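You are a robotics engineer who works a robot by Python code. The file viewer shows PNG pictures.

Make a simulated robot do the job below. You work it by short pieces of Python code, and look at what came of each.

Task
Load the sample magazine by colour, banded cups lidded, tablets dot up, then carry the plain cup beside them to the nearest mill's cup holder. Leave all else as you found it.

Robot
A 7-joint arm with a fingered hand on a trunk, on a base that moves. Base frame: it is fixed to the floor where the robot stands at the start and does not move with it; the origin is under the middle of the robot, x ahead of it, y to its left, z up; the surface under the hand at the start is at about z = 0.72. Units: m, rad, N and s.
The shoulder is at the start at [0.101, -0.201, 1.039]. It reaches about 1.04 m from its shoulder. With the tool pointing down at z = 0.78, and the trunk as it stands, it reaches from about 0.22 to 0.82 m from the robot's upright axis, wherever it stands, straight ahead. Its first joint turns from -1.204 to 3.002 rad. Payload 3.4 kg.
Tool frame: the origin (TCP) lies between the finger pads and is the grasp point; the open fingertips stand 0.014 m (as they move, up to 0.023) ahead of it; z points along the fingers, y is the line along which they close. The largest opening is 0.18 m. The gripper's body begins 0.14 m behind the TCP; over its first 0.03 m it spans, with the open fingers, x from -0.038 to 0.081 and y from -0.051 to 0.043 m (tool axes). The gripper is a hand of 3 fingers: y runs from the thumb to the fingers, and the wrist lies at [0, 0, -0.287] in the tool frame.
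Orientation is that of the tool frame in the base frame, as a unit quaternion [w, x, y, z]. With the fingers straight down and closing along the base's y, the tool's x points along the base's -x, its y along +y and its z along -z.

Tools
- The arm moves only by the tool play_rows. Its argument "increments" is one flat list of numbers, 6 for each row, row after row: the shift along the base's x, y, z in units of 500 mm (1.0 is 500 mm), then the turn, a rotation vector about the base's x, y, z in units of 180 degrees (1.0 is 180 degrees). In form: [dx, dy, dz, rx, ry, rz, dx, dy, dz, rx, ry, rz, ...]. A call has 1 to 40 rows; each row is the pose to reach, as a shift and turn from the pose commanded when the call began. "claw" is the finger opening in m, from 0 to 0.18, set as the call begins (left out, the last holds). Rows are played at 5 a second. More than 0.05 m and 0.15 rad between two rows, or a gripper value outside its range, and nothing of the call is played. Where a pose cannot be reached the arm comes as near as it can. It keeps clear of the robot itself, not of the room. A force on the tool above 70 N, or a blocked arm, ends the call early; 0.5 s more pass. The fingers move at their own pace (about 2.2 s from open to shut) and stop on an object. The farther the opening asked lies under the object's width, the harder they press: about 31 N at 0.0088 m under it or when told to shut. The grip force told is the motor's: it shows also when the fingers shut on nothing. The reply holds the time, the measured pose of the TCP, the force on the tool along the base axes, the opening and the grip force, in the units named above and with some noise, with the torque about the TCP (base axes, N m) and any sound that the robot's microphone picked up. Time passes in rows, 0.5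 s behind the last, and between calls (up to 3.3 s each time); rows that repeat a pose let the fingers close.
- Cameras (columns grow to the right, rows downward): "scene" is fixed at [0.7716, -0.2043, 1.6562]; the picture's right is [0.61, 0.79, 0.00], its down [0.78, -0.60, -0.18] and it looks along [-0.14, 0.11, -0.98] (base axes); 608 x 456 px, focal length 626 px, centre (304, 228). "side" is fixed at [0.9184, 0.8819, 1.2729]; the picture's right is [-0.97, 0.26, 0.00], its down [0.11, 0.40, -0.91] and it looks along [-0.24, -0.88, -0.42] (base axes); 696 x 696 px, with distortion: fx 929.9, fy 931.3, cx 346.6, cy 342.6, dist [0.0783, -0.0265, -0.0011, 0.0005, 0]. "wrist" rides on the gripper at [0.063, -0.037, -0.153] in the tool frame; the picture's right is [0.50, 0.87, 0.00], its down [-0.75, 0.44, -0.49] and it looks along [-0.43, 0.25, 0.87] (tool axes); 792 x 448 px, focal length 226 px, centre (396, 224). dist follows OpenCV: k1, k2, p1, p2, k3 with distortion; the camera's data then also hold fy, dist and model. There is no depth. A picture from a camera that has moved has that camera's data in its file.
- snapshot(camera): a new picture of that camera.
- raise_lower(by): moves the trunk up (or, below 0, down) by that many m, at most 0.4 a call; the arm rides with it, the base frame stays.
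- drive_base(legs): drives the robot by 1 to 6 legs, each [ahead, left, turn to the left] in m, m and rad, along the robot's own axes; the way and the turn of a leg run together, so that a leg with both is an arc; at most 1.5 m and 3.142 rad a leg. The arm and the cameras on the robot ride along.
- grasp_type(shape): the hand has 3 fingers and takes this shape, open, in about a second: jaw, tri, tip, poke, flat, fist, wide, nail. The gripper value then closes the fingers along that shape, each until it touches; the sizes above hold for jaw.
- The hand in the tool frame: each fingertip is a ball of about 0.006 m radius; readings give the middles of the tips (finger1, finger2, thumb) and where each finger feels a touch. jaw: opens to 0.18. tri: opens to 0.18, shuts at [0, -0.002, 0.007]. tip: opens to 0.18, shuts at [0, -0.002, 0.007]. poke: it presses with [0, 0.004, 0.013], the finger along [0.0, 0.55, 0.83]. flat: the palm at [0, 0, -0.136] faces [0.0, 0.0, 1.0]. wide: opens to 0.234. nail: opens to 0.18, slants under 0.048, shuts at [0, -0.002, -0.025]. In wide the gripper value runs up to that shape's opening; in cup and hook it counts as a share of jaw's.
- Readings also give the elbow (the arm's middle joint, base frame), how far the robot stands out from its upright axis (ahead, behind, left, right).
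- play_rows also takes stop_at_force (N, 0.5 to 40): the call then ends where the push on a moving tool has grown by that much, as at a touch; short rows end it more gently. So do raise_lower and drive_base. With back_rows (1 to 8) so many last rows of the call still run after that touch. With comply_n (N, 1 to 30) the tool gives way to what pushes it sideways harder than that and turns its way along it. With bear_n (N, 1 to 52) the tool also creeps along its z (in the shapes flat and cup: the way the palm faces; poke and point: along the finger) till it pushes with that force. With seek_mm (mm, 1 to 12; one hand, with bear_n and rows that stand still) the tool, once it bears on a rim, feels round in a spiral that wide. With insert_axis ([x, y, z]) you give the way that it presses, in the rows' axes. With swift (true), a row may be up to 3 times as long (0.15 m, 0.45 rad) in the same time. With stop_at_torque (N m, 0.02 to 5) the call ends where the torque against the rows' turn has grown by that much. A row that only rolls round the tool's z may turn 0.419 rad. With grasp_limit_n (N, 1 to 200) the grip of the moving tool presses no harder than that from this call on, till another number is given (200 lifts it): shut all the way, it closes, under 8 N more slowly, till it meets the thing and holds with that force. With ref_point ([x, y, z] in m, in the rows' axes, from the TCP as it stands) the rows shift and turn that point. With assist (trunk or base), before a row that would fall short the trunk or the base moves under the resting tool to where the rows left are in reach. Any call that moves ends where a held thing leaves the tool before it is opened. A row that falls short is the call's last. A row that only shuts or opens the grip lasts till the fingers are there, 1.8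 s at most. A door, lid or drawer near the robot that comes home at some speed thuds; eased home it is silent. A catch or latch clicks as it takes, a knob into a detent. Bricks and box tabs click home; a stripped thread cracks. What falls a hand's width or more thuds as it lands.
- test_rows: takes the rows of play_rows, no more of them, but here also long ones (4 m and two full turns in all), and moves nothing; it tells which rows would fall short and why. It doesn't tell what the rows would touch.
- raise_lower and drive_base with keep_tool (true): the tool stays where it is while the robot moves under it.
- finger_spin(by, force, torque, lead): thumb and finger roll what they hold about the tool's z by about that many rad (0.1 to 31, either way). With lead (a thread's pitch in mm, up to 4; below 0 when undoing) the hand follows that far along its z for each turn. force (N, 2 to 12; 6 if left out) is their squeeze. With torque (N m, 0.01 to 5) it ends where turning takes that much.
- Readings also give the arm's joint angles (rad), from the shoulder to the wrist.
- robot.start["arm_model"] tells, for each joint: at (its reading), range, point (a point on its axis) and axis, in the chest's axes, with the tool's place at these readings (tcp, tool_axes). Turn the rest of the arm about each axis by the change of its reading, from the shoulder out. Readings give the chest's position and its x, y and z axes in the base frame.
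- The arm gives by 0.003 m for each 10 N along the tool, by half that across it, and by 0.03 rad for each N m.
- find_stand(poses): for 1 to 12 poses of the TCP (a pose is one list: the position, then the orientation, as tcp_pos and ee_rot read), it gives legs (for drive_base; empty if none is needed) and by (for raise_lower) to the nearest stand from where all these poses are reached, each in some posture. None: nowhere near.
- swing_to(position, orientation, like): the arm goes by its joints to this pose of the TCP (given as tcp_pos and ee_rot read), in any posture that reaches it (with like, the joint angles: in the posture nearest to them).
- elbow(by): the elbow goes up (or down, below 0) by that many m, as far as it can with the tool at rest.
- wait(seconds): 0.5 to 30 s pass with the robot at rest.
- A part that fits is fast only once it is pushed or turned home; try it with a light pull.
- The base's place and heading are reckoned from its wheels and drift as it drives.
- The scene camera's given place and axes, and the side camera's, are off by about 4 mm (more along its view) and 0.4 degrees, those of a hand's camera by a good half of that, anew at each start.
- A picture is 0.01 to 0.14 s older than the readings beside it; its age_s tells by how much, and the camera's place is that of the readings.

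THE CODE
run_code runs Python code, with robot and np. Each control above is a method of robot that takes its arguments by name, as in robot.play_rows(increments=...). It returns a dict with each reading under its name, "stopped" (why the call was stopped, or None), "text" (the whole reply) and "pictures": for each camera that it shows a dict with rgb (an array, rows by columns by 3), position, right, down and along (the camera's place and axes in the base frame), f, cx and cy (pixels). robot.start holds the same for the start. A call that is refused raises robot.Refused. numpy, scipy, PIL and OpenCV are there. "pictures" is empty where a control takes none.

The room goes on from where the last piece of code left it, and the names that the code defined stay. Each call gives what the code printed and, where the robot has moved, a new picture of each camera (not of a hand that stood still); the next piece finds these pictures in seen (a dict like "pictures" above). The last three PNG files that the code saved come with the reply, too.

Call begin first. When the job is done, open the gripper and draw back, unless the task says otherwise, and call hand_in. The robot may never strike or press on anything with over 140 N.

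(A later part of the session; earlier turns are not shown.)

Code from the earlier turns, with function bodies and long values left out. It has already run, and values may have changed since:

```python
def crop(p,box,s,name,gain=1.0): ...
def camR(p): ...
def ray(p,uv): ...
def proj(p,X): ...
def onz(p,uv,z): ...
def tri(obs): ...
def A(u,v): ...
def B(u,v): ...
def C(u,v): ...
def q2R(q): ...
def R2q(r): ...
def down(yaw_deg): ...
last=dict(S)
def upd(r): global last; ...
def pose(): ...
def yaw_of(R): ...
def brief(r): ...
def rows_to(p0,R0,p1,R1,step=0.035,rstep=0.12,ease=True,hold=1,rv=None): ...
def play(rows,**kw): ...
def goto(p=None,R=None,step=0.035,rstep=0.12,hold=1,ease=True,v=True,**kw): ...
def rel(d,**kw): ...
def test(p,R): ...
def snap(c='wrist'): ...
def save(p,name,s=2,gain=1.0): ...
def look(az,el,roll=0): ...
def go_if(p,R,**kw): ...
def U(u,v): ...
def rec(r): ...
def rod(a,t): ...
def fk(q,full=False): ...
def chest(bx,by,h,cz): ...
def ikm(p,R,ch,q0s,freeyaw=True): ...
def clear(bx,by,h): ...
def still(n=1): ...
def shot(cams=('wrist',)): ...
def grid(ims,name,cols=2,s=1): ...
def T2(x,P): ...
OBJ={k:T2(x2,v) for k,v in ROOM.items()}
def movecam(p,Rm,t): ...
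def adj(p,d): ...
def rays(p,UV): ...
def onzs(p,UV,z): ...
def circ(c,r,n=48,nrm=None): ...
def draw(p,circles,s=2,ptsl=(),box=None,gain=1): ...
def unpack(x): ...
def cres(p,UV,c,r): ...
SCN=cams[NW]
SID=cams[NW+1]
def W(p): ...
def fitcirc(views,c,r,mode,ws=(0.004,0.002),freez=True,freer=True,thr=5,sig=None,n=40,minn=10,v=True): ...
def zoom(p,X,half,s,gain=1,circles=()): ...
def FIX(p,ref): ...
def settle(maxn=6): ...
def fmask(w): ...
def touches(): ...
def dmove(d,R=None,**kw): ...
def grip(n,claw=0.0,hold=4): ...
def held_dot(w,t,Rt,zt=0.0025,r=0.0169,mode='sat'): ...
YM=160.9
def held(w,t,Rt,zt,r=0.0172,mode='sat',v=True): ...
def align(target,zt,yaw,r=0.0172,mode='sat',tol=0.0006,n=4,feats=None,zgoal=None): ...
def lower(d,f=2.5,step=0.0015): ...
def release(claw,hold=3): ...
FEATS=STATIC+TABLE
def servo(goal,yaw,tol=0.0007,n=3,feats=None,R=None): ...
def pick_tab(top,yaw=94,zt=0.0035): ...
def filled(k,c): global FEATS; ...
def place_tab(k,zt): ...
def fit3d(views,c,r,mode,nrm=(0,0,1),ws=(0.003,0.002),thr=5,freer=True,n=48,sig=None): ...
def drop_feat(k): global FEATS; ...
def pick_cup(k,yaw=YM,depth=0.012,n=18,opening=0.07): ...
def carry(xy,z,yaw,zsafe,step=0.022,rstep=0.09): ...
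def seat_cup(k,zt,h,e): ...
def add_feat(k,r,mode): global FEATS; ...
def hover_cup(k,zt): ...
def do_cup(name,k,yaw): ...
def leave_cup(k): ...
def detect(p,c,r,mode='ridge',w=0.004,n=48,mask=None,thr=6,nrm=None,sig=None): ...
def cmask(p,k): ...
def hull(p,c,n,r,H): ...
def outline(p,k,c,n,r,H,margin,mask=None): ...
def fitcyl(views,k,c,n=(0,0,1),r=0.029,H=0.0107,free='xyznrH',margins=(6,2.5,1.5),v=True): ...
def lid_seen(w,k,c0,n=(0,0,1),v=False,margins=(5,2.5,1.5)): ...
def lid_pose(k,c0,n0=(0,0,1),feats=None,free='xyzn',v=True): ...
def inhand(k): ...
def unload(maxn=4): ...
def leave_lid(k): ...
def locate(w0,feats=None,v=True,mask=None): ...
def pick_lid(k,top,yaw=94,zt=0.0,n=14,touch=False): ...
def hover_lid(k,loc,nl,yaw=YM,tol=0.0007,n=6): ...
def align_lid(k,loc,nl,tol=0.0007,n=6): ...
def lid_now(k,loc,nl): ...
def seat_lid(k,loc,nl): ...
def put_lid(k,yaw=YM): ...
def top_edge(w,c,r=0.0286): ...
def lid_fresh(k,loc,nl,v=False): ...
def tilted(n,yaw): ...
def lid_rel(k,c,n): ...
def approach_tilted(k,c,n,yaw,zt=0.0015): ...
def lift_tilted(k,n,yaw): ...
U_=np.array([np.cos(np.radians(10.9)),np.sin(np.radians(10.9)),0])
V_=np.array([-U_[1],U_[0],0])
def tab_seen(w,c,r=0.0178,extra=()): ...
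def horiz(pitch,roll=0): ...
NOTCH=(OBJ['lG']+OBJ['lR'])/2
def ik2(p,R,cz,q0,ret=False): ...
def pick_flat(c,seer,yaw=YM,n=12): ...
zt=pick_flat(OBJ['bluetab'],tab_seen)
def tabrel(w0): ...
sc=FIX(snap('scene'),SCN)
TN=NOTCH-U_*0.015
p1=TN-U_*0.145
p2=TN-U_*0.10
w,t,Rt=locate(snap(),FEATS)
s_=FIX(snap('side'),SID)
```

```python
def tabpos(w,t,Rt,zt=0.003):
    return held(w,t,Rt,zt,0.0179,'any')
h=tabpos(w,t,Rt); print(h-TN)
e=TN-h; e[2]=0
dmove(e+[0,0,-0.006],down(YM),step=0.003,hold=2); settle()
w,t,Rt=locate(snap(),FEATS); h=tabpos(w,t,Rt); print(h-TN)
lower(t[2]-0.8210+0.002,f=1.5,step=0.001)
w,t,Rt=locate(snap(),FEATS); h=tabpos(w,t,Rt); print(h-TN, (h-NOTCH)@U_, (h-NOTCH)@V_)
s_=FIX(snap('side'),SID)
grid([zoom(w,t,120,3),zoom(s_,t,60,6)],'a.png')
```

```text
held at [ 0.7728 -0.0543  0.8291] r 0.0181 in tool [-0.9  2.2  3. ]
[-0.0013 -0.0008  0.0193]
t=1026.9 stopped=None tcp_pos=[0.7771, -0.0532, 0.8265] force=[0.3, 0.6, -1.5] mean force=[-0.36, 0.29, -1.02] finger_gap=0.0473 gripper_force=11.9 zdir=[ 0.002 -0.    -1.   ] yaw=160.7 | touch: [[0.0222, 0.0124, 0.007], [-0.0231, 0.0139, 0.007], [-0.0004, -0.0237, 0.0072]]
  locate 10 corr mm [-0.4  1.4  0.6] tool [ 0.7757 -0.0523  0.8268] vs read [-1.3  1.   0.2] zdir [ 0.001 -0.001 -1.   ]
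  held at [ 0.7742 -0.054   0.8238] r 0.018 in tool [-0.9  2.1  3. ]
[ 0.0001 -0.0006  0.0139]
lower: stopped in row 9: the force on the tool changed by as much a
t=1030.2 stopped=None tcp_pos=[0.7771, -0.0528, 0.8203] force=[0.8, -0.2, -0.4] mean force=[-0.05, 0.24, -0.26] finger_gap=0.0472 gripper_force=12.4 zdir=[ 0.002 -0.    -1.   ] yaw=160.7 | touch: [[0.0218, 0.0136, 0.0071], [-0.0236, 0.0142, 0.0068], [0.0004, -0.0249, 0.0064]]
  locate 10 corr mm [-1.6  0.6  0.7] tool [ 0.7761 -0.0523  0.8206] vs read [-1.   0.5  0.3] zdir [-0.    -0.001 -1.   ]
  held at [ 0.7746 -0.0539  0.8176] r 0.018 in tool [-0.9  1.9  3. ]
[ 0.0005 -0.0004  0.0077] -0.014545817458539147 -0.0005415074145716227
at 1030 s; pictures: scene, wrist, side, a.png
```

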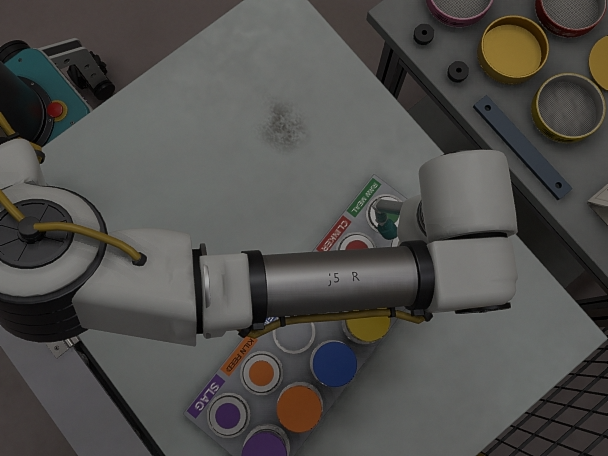

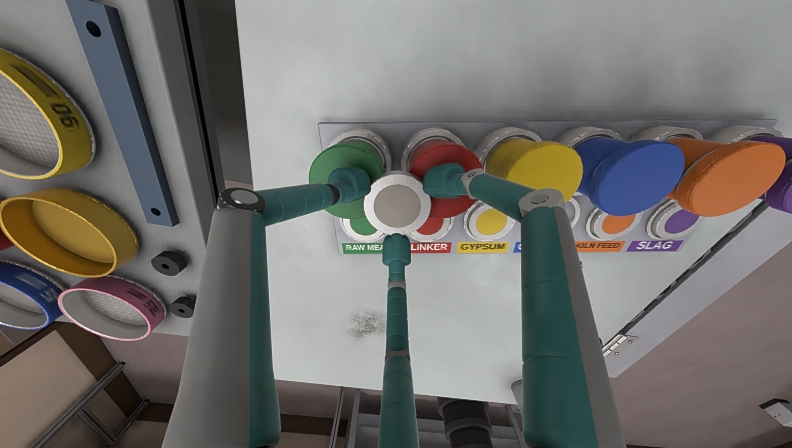

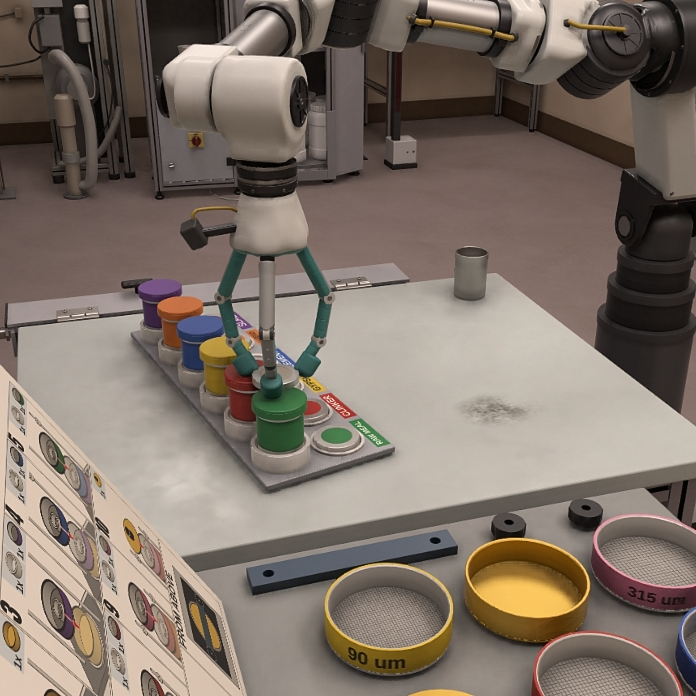

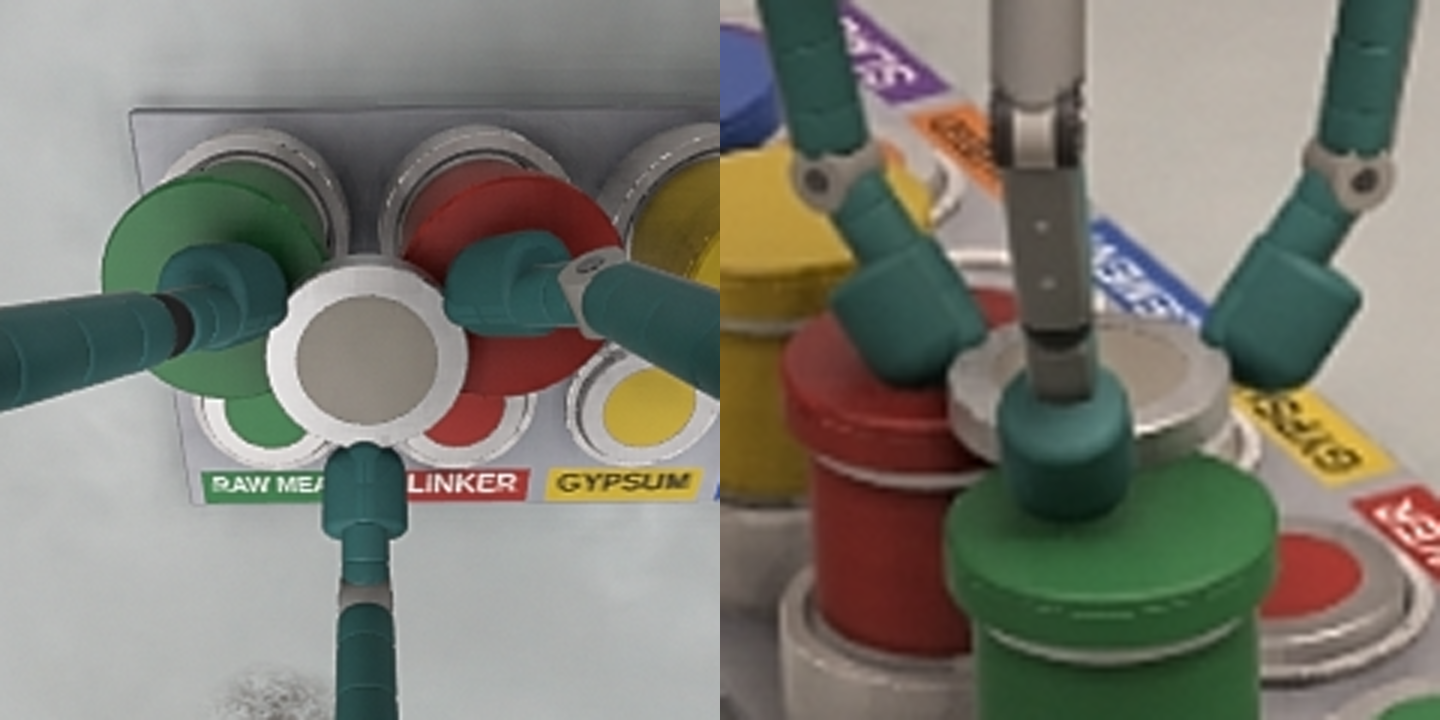

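```python
dmove([0,0,0.0006],step=0.001,hold=1,v=False)
release(0.060)
dmove([0,0,0.012],step=0.003,v=False); settle()
w,t,Rt=locate(snap(),FEATS); s_=FIX(snap('side'),SID)
im1=[zoom(w,t,120,3),zoom(s_,TN,60,6)]
dmove([0,0,0.04],step=0.012,v=False); settle()
w,t,Rt=locate(snap(),FEATS); s_=FIX(snap('side'),SID)
res=fitcirc([(w,fmask(w)),(s_,None)],TN+[0,0,0.0086],0.0179,'any',ws=(0.003,0.002)); TB=res[0]; print(TB-NOTCH,(TB-NOTCH)@U_,(TB-NOTCH)@V_)
grid(im1+[zoom(w,TB,90,4),zoom(s_,TN,60,6)],'a.png')
```

```text
t=1032.3 stopped=None tcp_pos=[0.7771, -0.0528, 0.8205] force=[-0.3, 0.2, 0.5] mean force=[-0.05, 0.08, 0.07] finger_gap=0.0587 gripper_force=0.0 zdir=[ 0.002 -0.    -1.   ] yaw=160.7
  locate 10 corr mm [-0.7  0.4 -0.3] tool [ 0.7755 -0.0526  0.8336] vs read [-0.7 -0.2  0.6] zdir [ 0.002  0.    -1.   ]
  locate 11 corr mm [-0.8  0.3  0.3] tool [ 0.7753 -0.052   0.874 ] vs read [-2.1  1.1  0.8] zdir [ 0. -0. -1.]
[ 0.7747 -0.0535  0.8185] 0.018 73 0.13
[-0.0141 -0.0029  0.0086] -0.014409748990107081 -0.00022064804574558301
at 1037 s; pictures: scene, wrist, side, a.png
```

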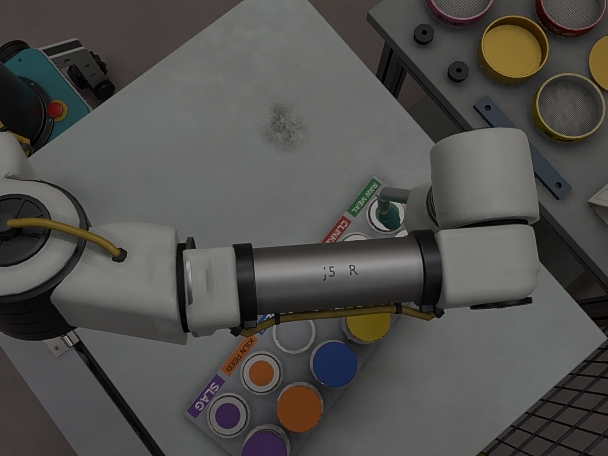

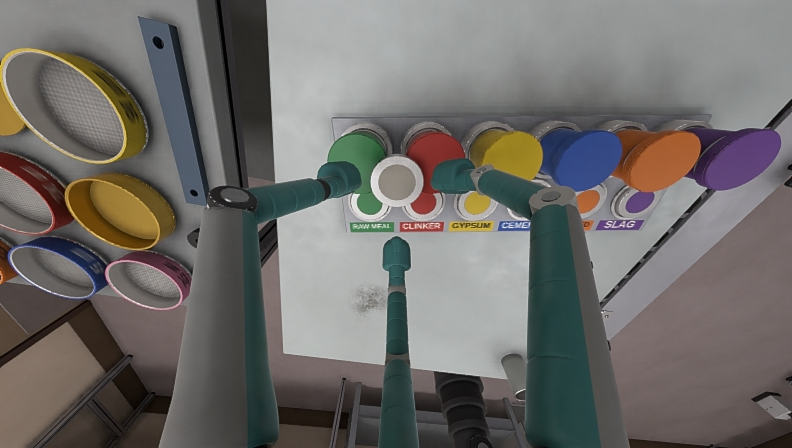

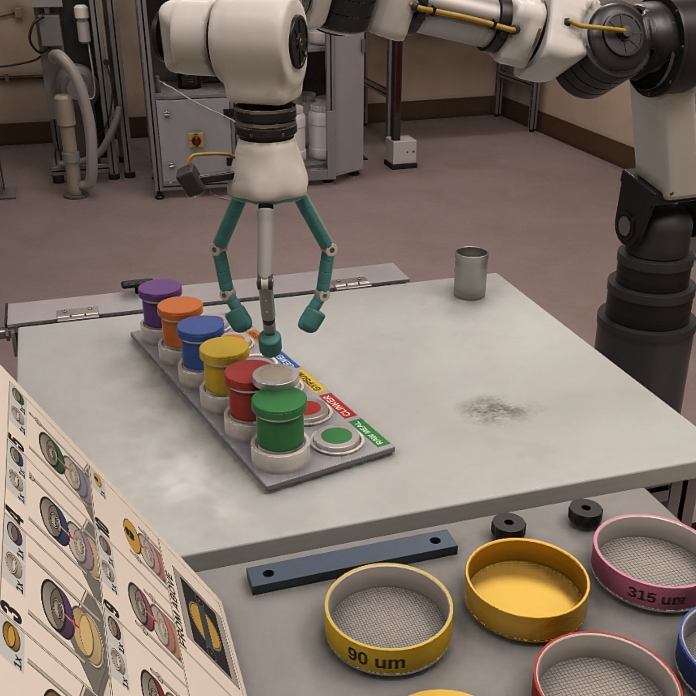

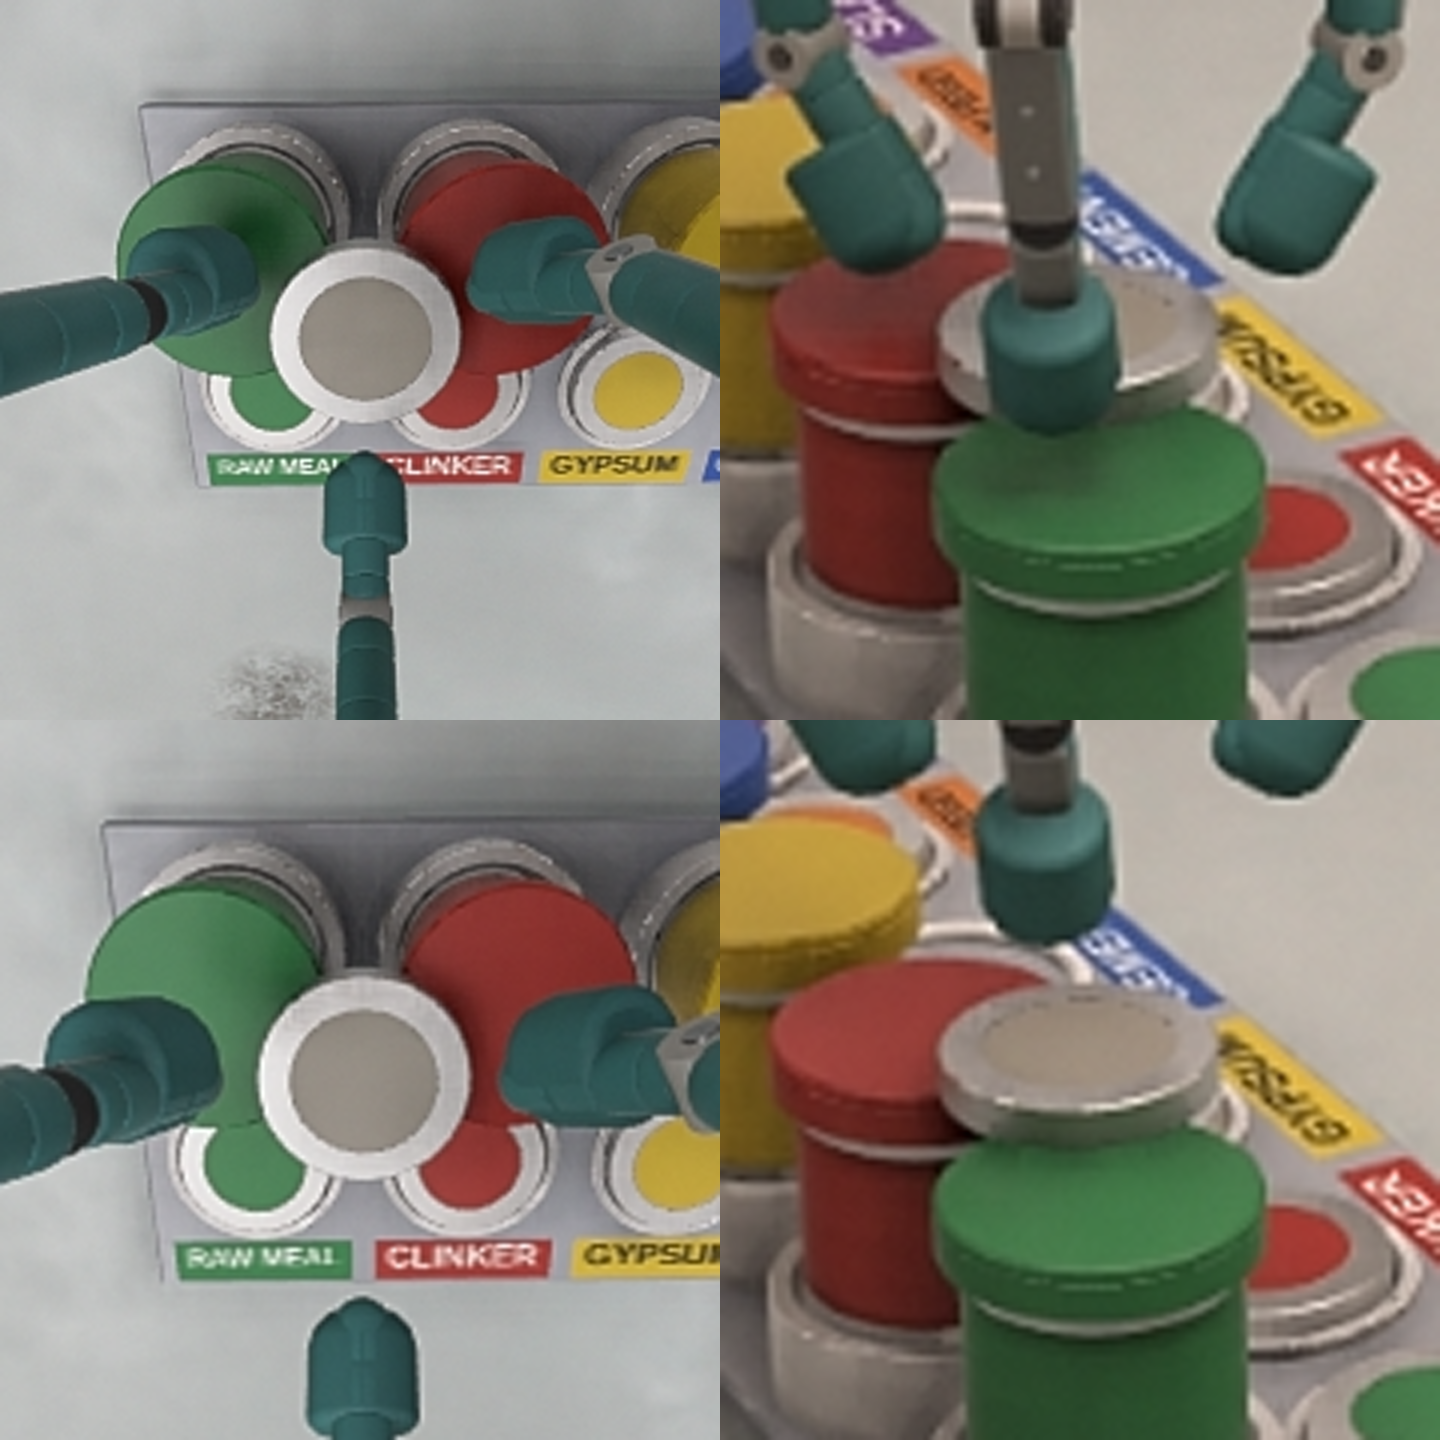

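```python
r=goto([0.76,-0.055,0.92],None,step=0.02,v=False)
r=go_if([0.66,-0.10,0.92],down(230),step=0.03,rstep=0.12); print(last['joint angles'])
r=go_if(np.r_[(NOTCH-U_*0.09)[:2],0.92],horiz(45),step=0.03,rstep=0.12); print(last['joint angles'])
r=go_if(np.r_[(NOTCH-U_*0.07)[:2],0.92],horiz(7),step=0.03,rstep=0.10,claw=0.04); print(last['joint angles'])
r=go_if(NOTCH-U_*0.075+[0,0,0.03],horiz(7),step=0.015); settle(); print(last['joint angles'],last['fingertips'],last['elbow'])
w,t,Rt=locate(snap(),FEATS); s_=FIX(snap('side'),SID)
grid([zoom(w,t,120,3),zoom(s_,t,90,4)],'a.png')
```

```text
t=1041.3 stopped=None tcp_pos=[0.6596, -0.1004, 0.9209] force=[0.1, 0.4, 0.3] finger_gap=0.0587 gripper_force=0.0 zdir=[ 0.  0. -1.] yaw=229.9
[0.993, 2.093, -0.908, 1.628, -1.225, 1.511, -1.22]
t=1044.2 stopped=None tcp_pos=[0.7003, -0.0669, 0.92] force=[-0.9, 0.2, 0.6] finger_gap=0.0588 gripper_force=0.0 zdir=[ 0.693  0.132 -0.709] yaw=281.0
[0.812, 2.155, -0.761, 2.128, -2.005, 1.325, -1.421]
t=1046.7 stopped=None tcp_pos=[0.7206, -0.0632, 0.9196] force=[-0.8, -0.2, -0.3] finger_gap=0.0402 gripper_force=0.1 zdir=[ 0.975  0.189 -0.119] yaw=281.0
[0.347, 1.916, -0.658, 2.34, -2.861, 1.878, -0.904]
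t=1048.9 stopped=None tcp_pos=[0.7152, -0.0659, 0.8393] force=[0.0, -0.1, 0.2] finger_gap=0.0402 gripper_force=0.1 zdir=[ 0.974  0.19  -0.12 ] yaw=281.0
[-0.325, 1.906, -0.253, 2.239, -2.862, 1.913, -0.635] [[0.0229, 0.0135, 0.007], [-0.0229, 0.0125, 0.007], [-0.0001, -0.0255, 0.0074]] [0.5841, -0.2576, 1.1772]
  locate 0 corr mm [-0.1 -0.   0. ] tool [ 0.7129 -0.0644  0.8398] vs read [-2.2  1.7  0.4] zdir [ 0.974  0.191 -0.121]
at 1049 s; pictures: scene, wrist, side, a.png
```

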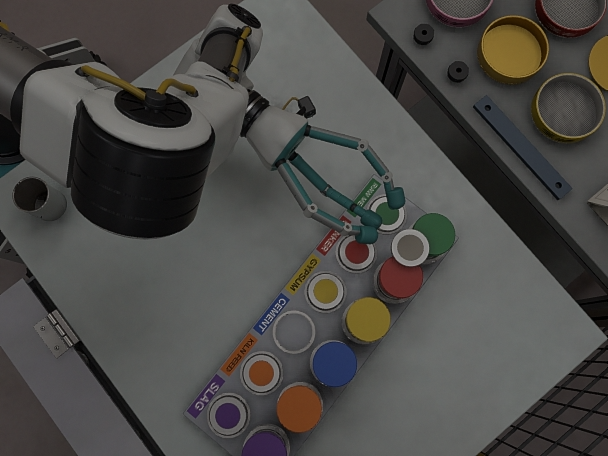

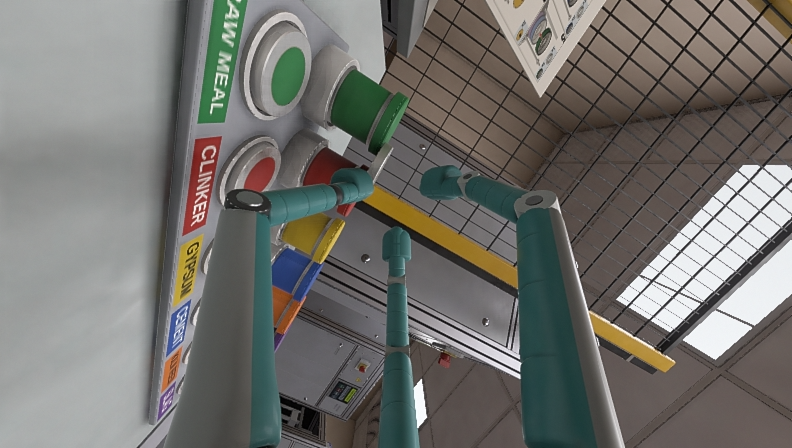

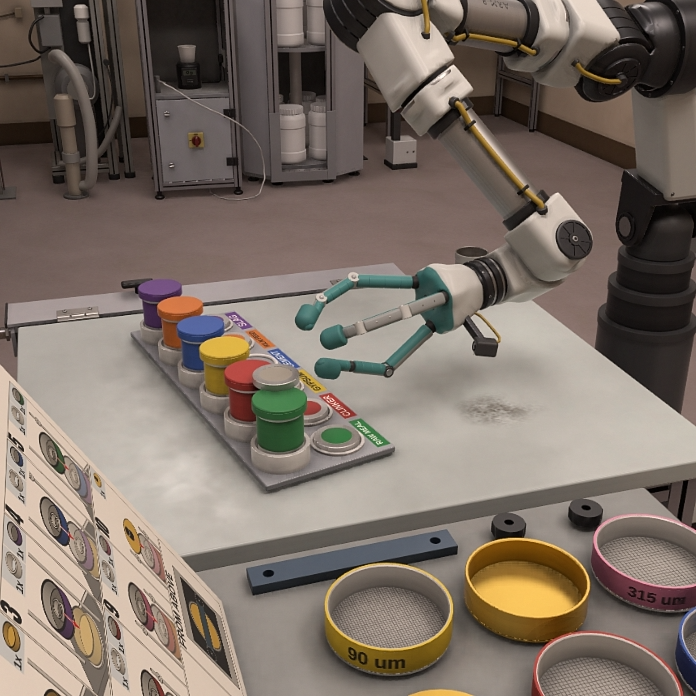

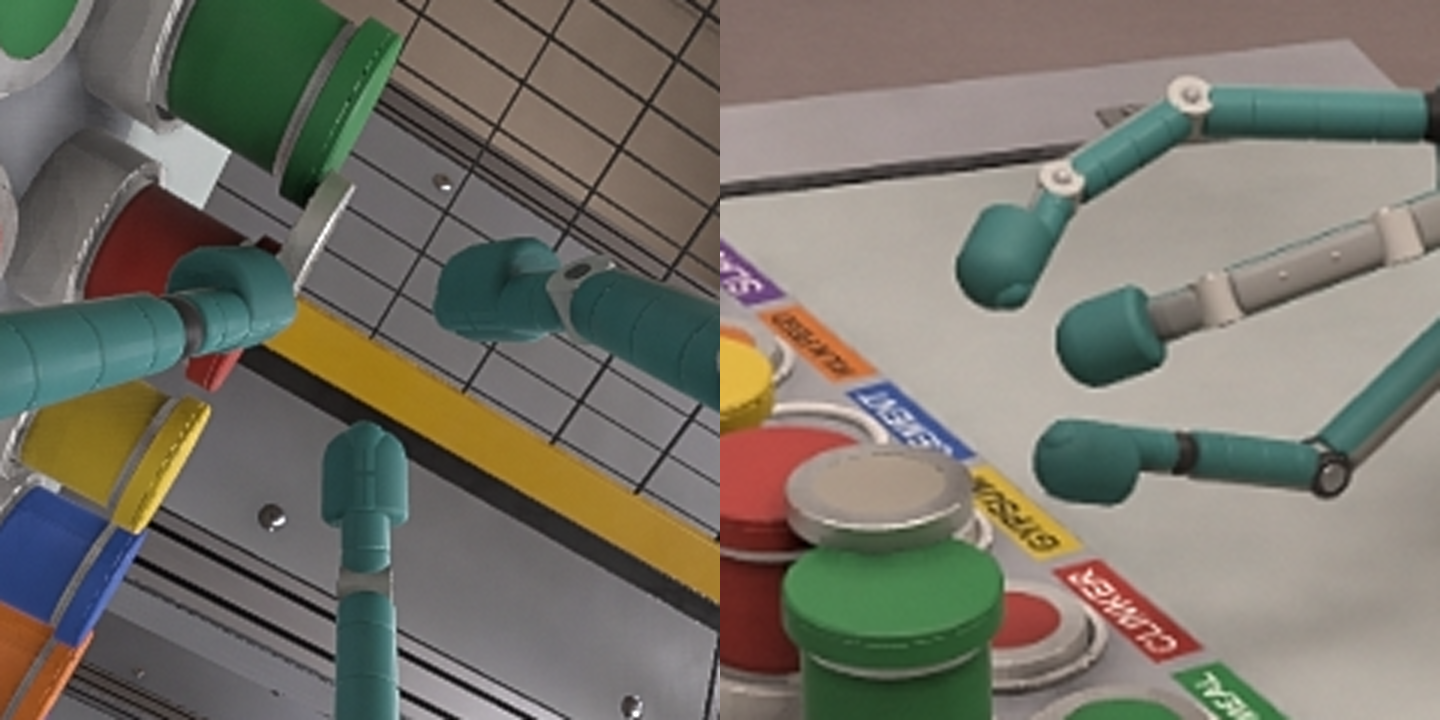

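```python
OFF=np.array([0.0015,-0.0008,0])  # read minus camera frame
g=NOTCH-U_*0.062+OFF; g[2]=0.8165
r=goto(g,horiz(7),step=0.008); settle()
s_=FIX(snap('side'),SID); sc=FIX(snap('scene'),SCN); w=W(snap())
p,R=pose()
tips=[p+R.apply(x)-OFF for x in last['fingertips']]
print(np.round(tips,4))
def mark(im_p,pts,X,half,s):
    cs=[(q,0.006) for q in pts]
    return zoom(im_p,X,half,s,circles=cs)
grid([zoom(w,p,120,3),mark(s_,tips,p,60,6),mark(sc,tips,p,45,8)],'a.png')
print(last['joint angles'])
```

```text
t=1051.2 stopped=None tcp_pos=[0.7294, -0.0624, 0.815] force=[0.0, 0.0, -1.0] finger_gap=0.0402 gripper_force=0.0 zdir=[ 0.975  0.184 -0.128] yaw=280.7
[[ 0.7321 -0.0375  0.828 ]
 [ 0.7404 -0.0825  0.8268]
 [ 0.7318 -0.0607  0.7892]]
[-0.606, 1.99, -0.113, 2.133, -2.794, 1.845, -0.482]
at 1052 s; pictures: scene, wrist, side, a.png
```

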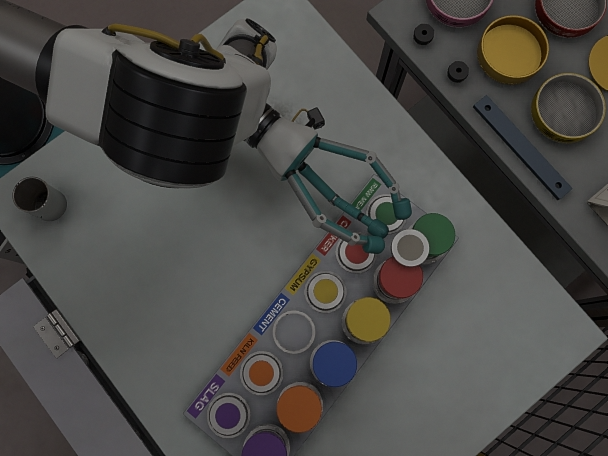

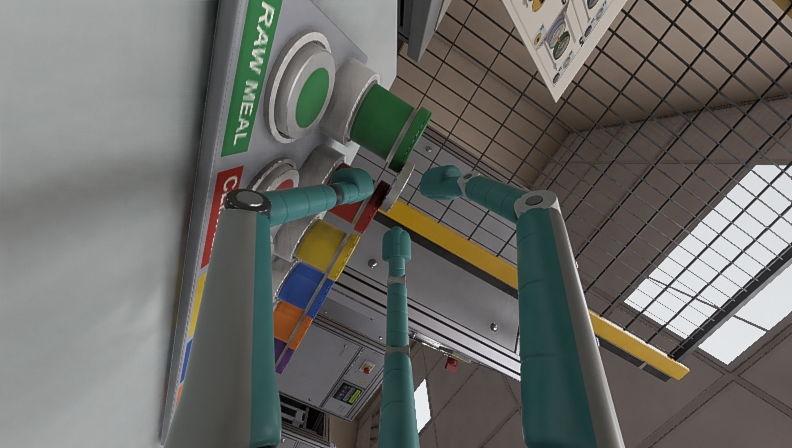

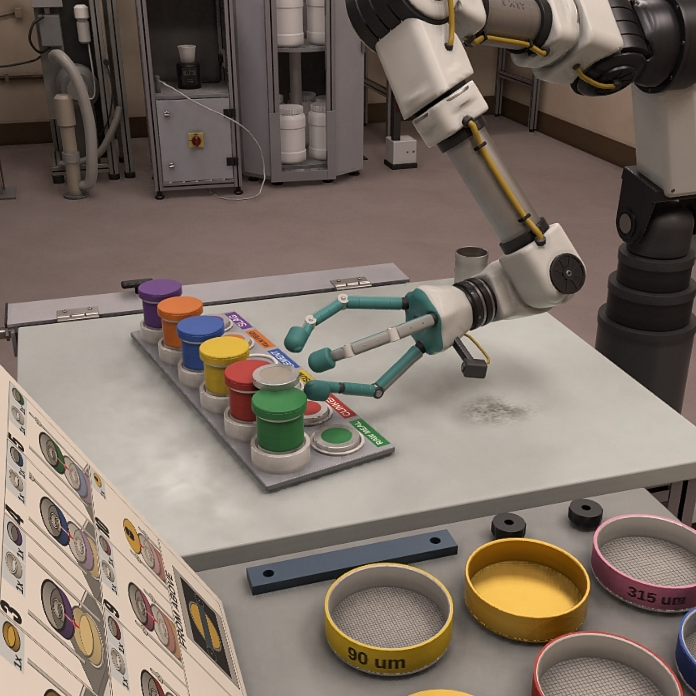

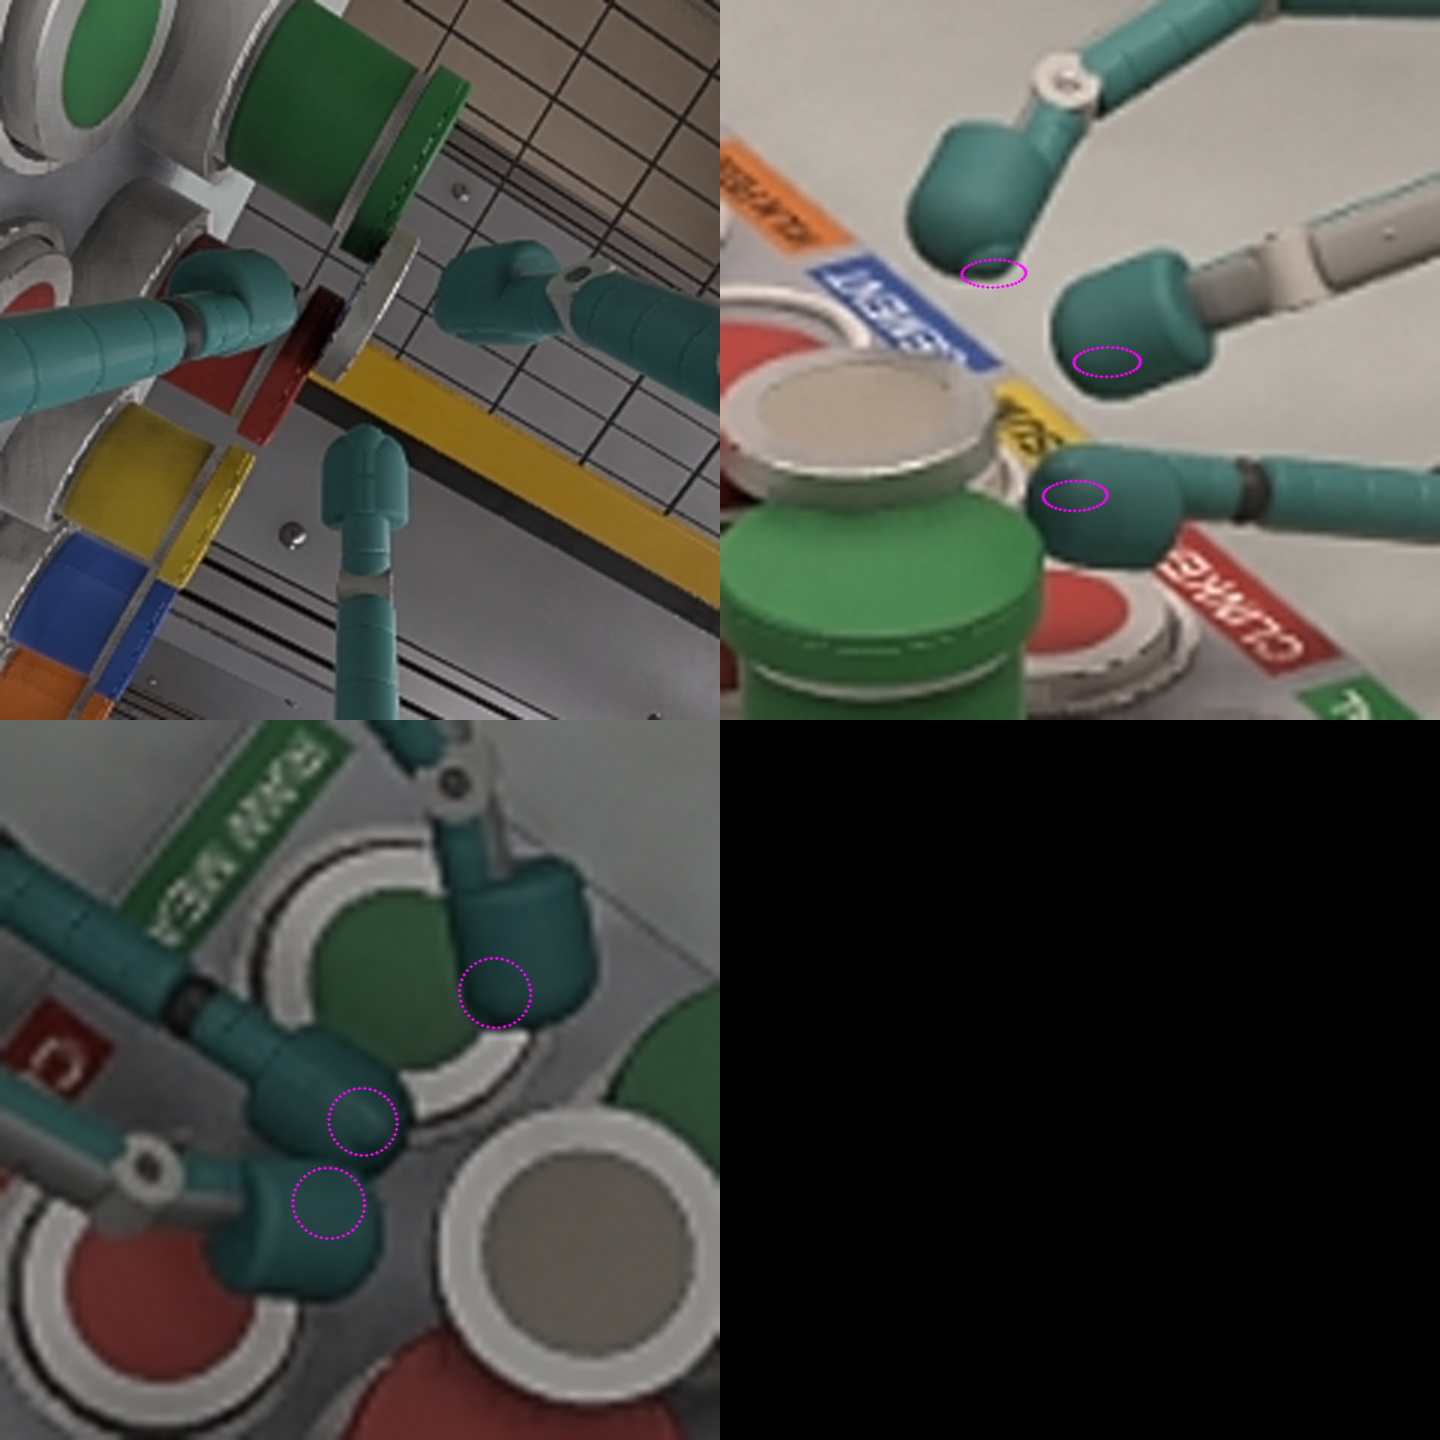

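```python
g=NOTCH-U_*0.027+OFF; g[2]=0.8180
r=goto(g,horiz(7),step=0.003,ease=False,stop_at_force=2.0); settle()
s_=FIX(snap('side'),SID); sc=FIX(snap('scene'),SCN); w=W(snap())
p,R=pose()
tips=[p+R.apply(x)-OFF+[0,0,0.0025] for x in last['fingertips']]
print(np.round(tips,4),[(np.round((q-NOTCH)@U_,4),np.round((q-NOTCH)@V_,4)) for q in tips])
grid([zoom(w,p,90,4),mark(s_,tips,p,60,6),mark(sc,tips,p,45,8)],'a.png')
print(last['joint angles'])
```

```text
t=1055.0 stopped=None tcp_pos=[0.7622, -0.0561, 0.82] force=[-0.1, 0.3, -0.3] finger_gap=0.0402 gripper_force=0.0 zdir=[ 0.976  0.183 -0.121] yaw=280.6
[[ 0.7655 -0.0312  0.8358]
 [ 0.7733 -0.0762  0.8343]
 [ 0.765  -0.0547  0.7965]] [(np.float64(-0.0192), np.float64(0.0235)), (np.float64(-0.02), np.float64(-0.0222)), (np.float64(-0.0242), np.float64(0.0005))]
[-0.684, 2.21, -0.229, 2.044, -2.653, 1.66, -0.272]
at 1055 s; pictures: scene, wrist, side, a.png
```

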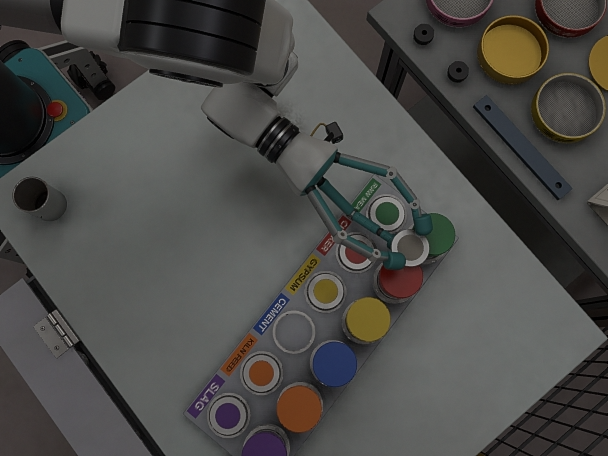

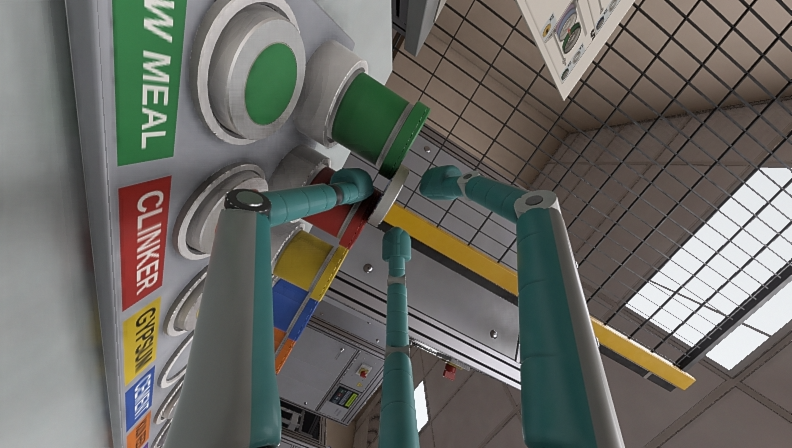

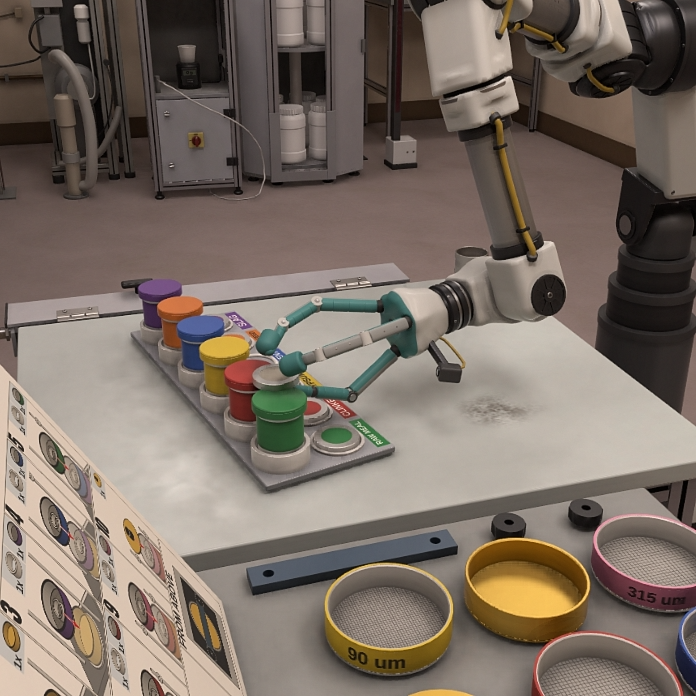

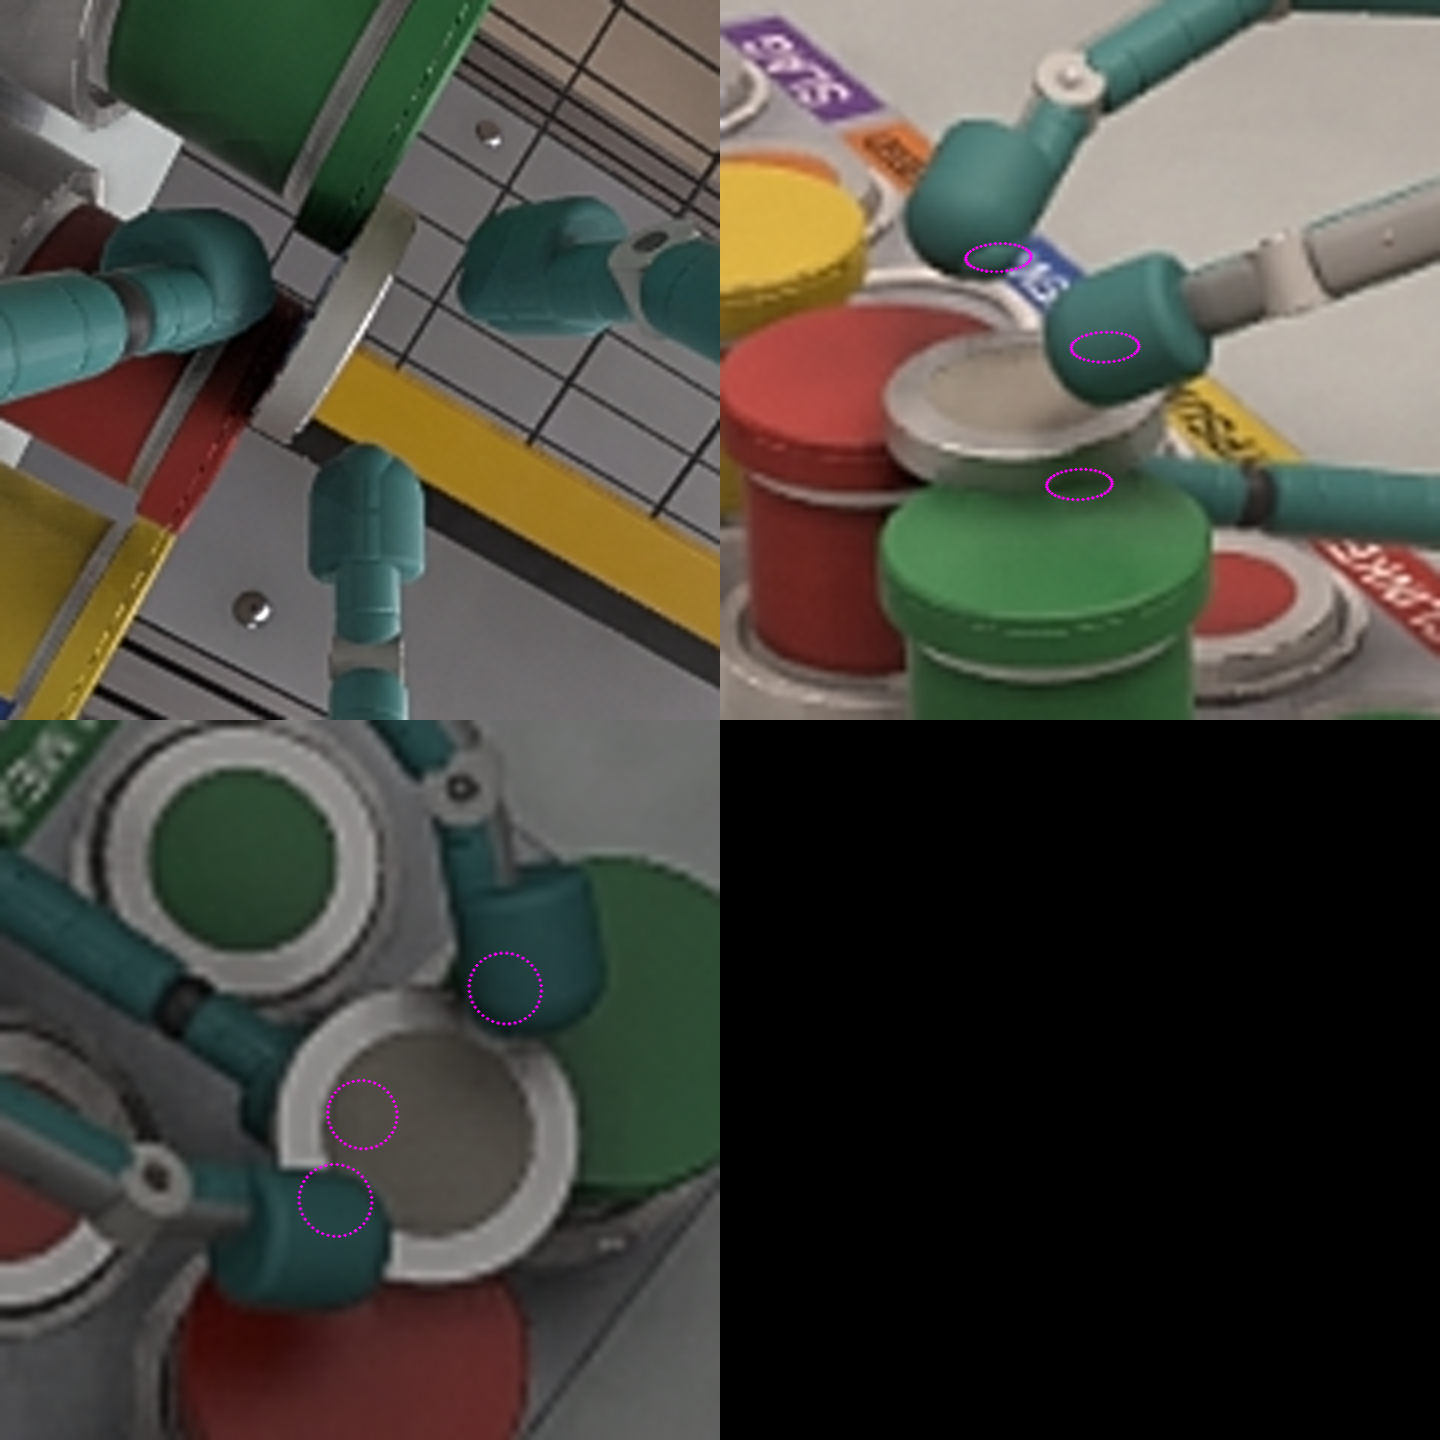

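```python
g=NOTCH-U_*0.025+OFF; g[2]=0.8160
r=goto(g,horiz(7),step=0.0015,ease=False,stop_at_force=2.0); settle()
r=grip(6,claw=0.026,hold=4)
s_=FIX(snap('side'),SID); sc=FIX(snap('scene'),SCN); w=W(snap())
p,R=pose()
tips=[p+R.apply(x)-OFF+[0,0,0.0025] for x in last['fingertips']]
print(np.round(tips,4),[(np.round((q-NOTCH)@U_,4),np.round((q-NOTCH)@V_,4)) for q in tips])
grid([zoom(w,p,60,6),zoom(s_,p,45,8),zoom(sc,p,45,8)],'a.png')
```

```text
t=1056.8 stopped=None tcp_pos=[0.7676, -0.0565, 0.8148] force=[0.8, 0.2, -0.2] finger_gap=0.0402 gripper_force=0.1 zdir=[ 0.973  0.194 -0.123] yaw=281.3
t=1059.0 stopped=None tcp_pos=[0.7676, -0.0565, 0.8149] force=[0.1, -0.3, 0.0] mean force=[0.0, -0.01, 0.09] finger_gap=0.025 gripper_force=0.0 zdir=[ 0.973  0.194 -0.123] yaw=281.3
   tips [[0.0158, 0.0089, 0.0074], [-0.0158, 0.0104, 0.0072], [0.0001, -0.0205, 0.0084]]
[[ 0.7713 -0.0385  0.8253]
 [ 0.7774 -0.0695  0.8269]
 [ 0.7718 -0.0545  0.796 ]] [(np.float64(-0.0149), np.float64(0.0152)), (np.float64(-0.0147), np.float64(-0.0164)), (np.float64(-0.0175), np.float64(-0.0007))]
at 1059 s; pictures: scene, wrist, side, a.png
```

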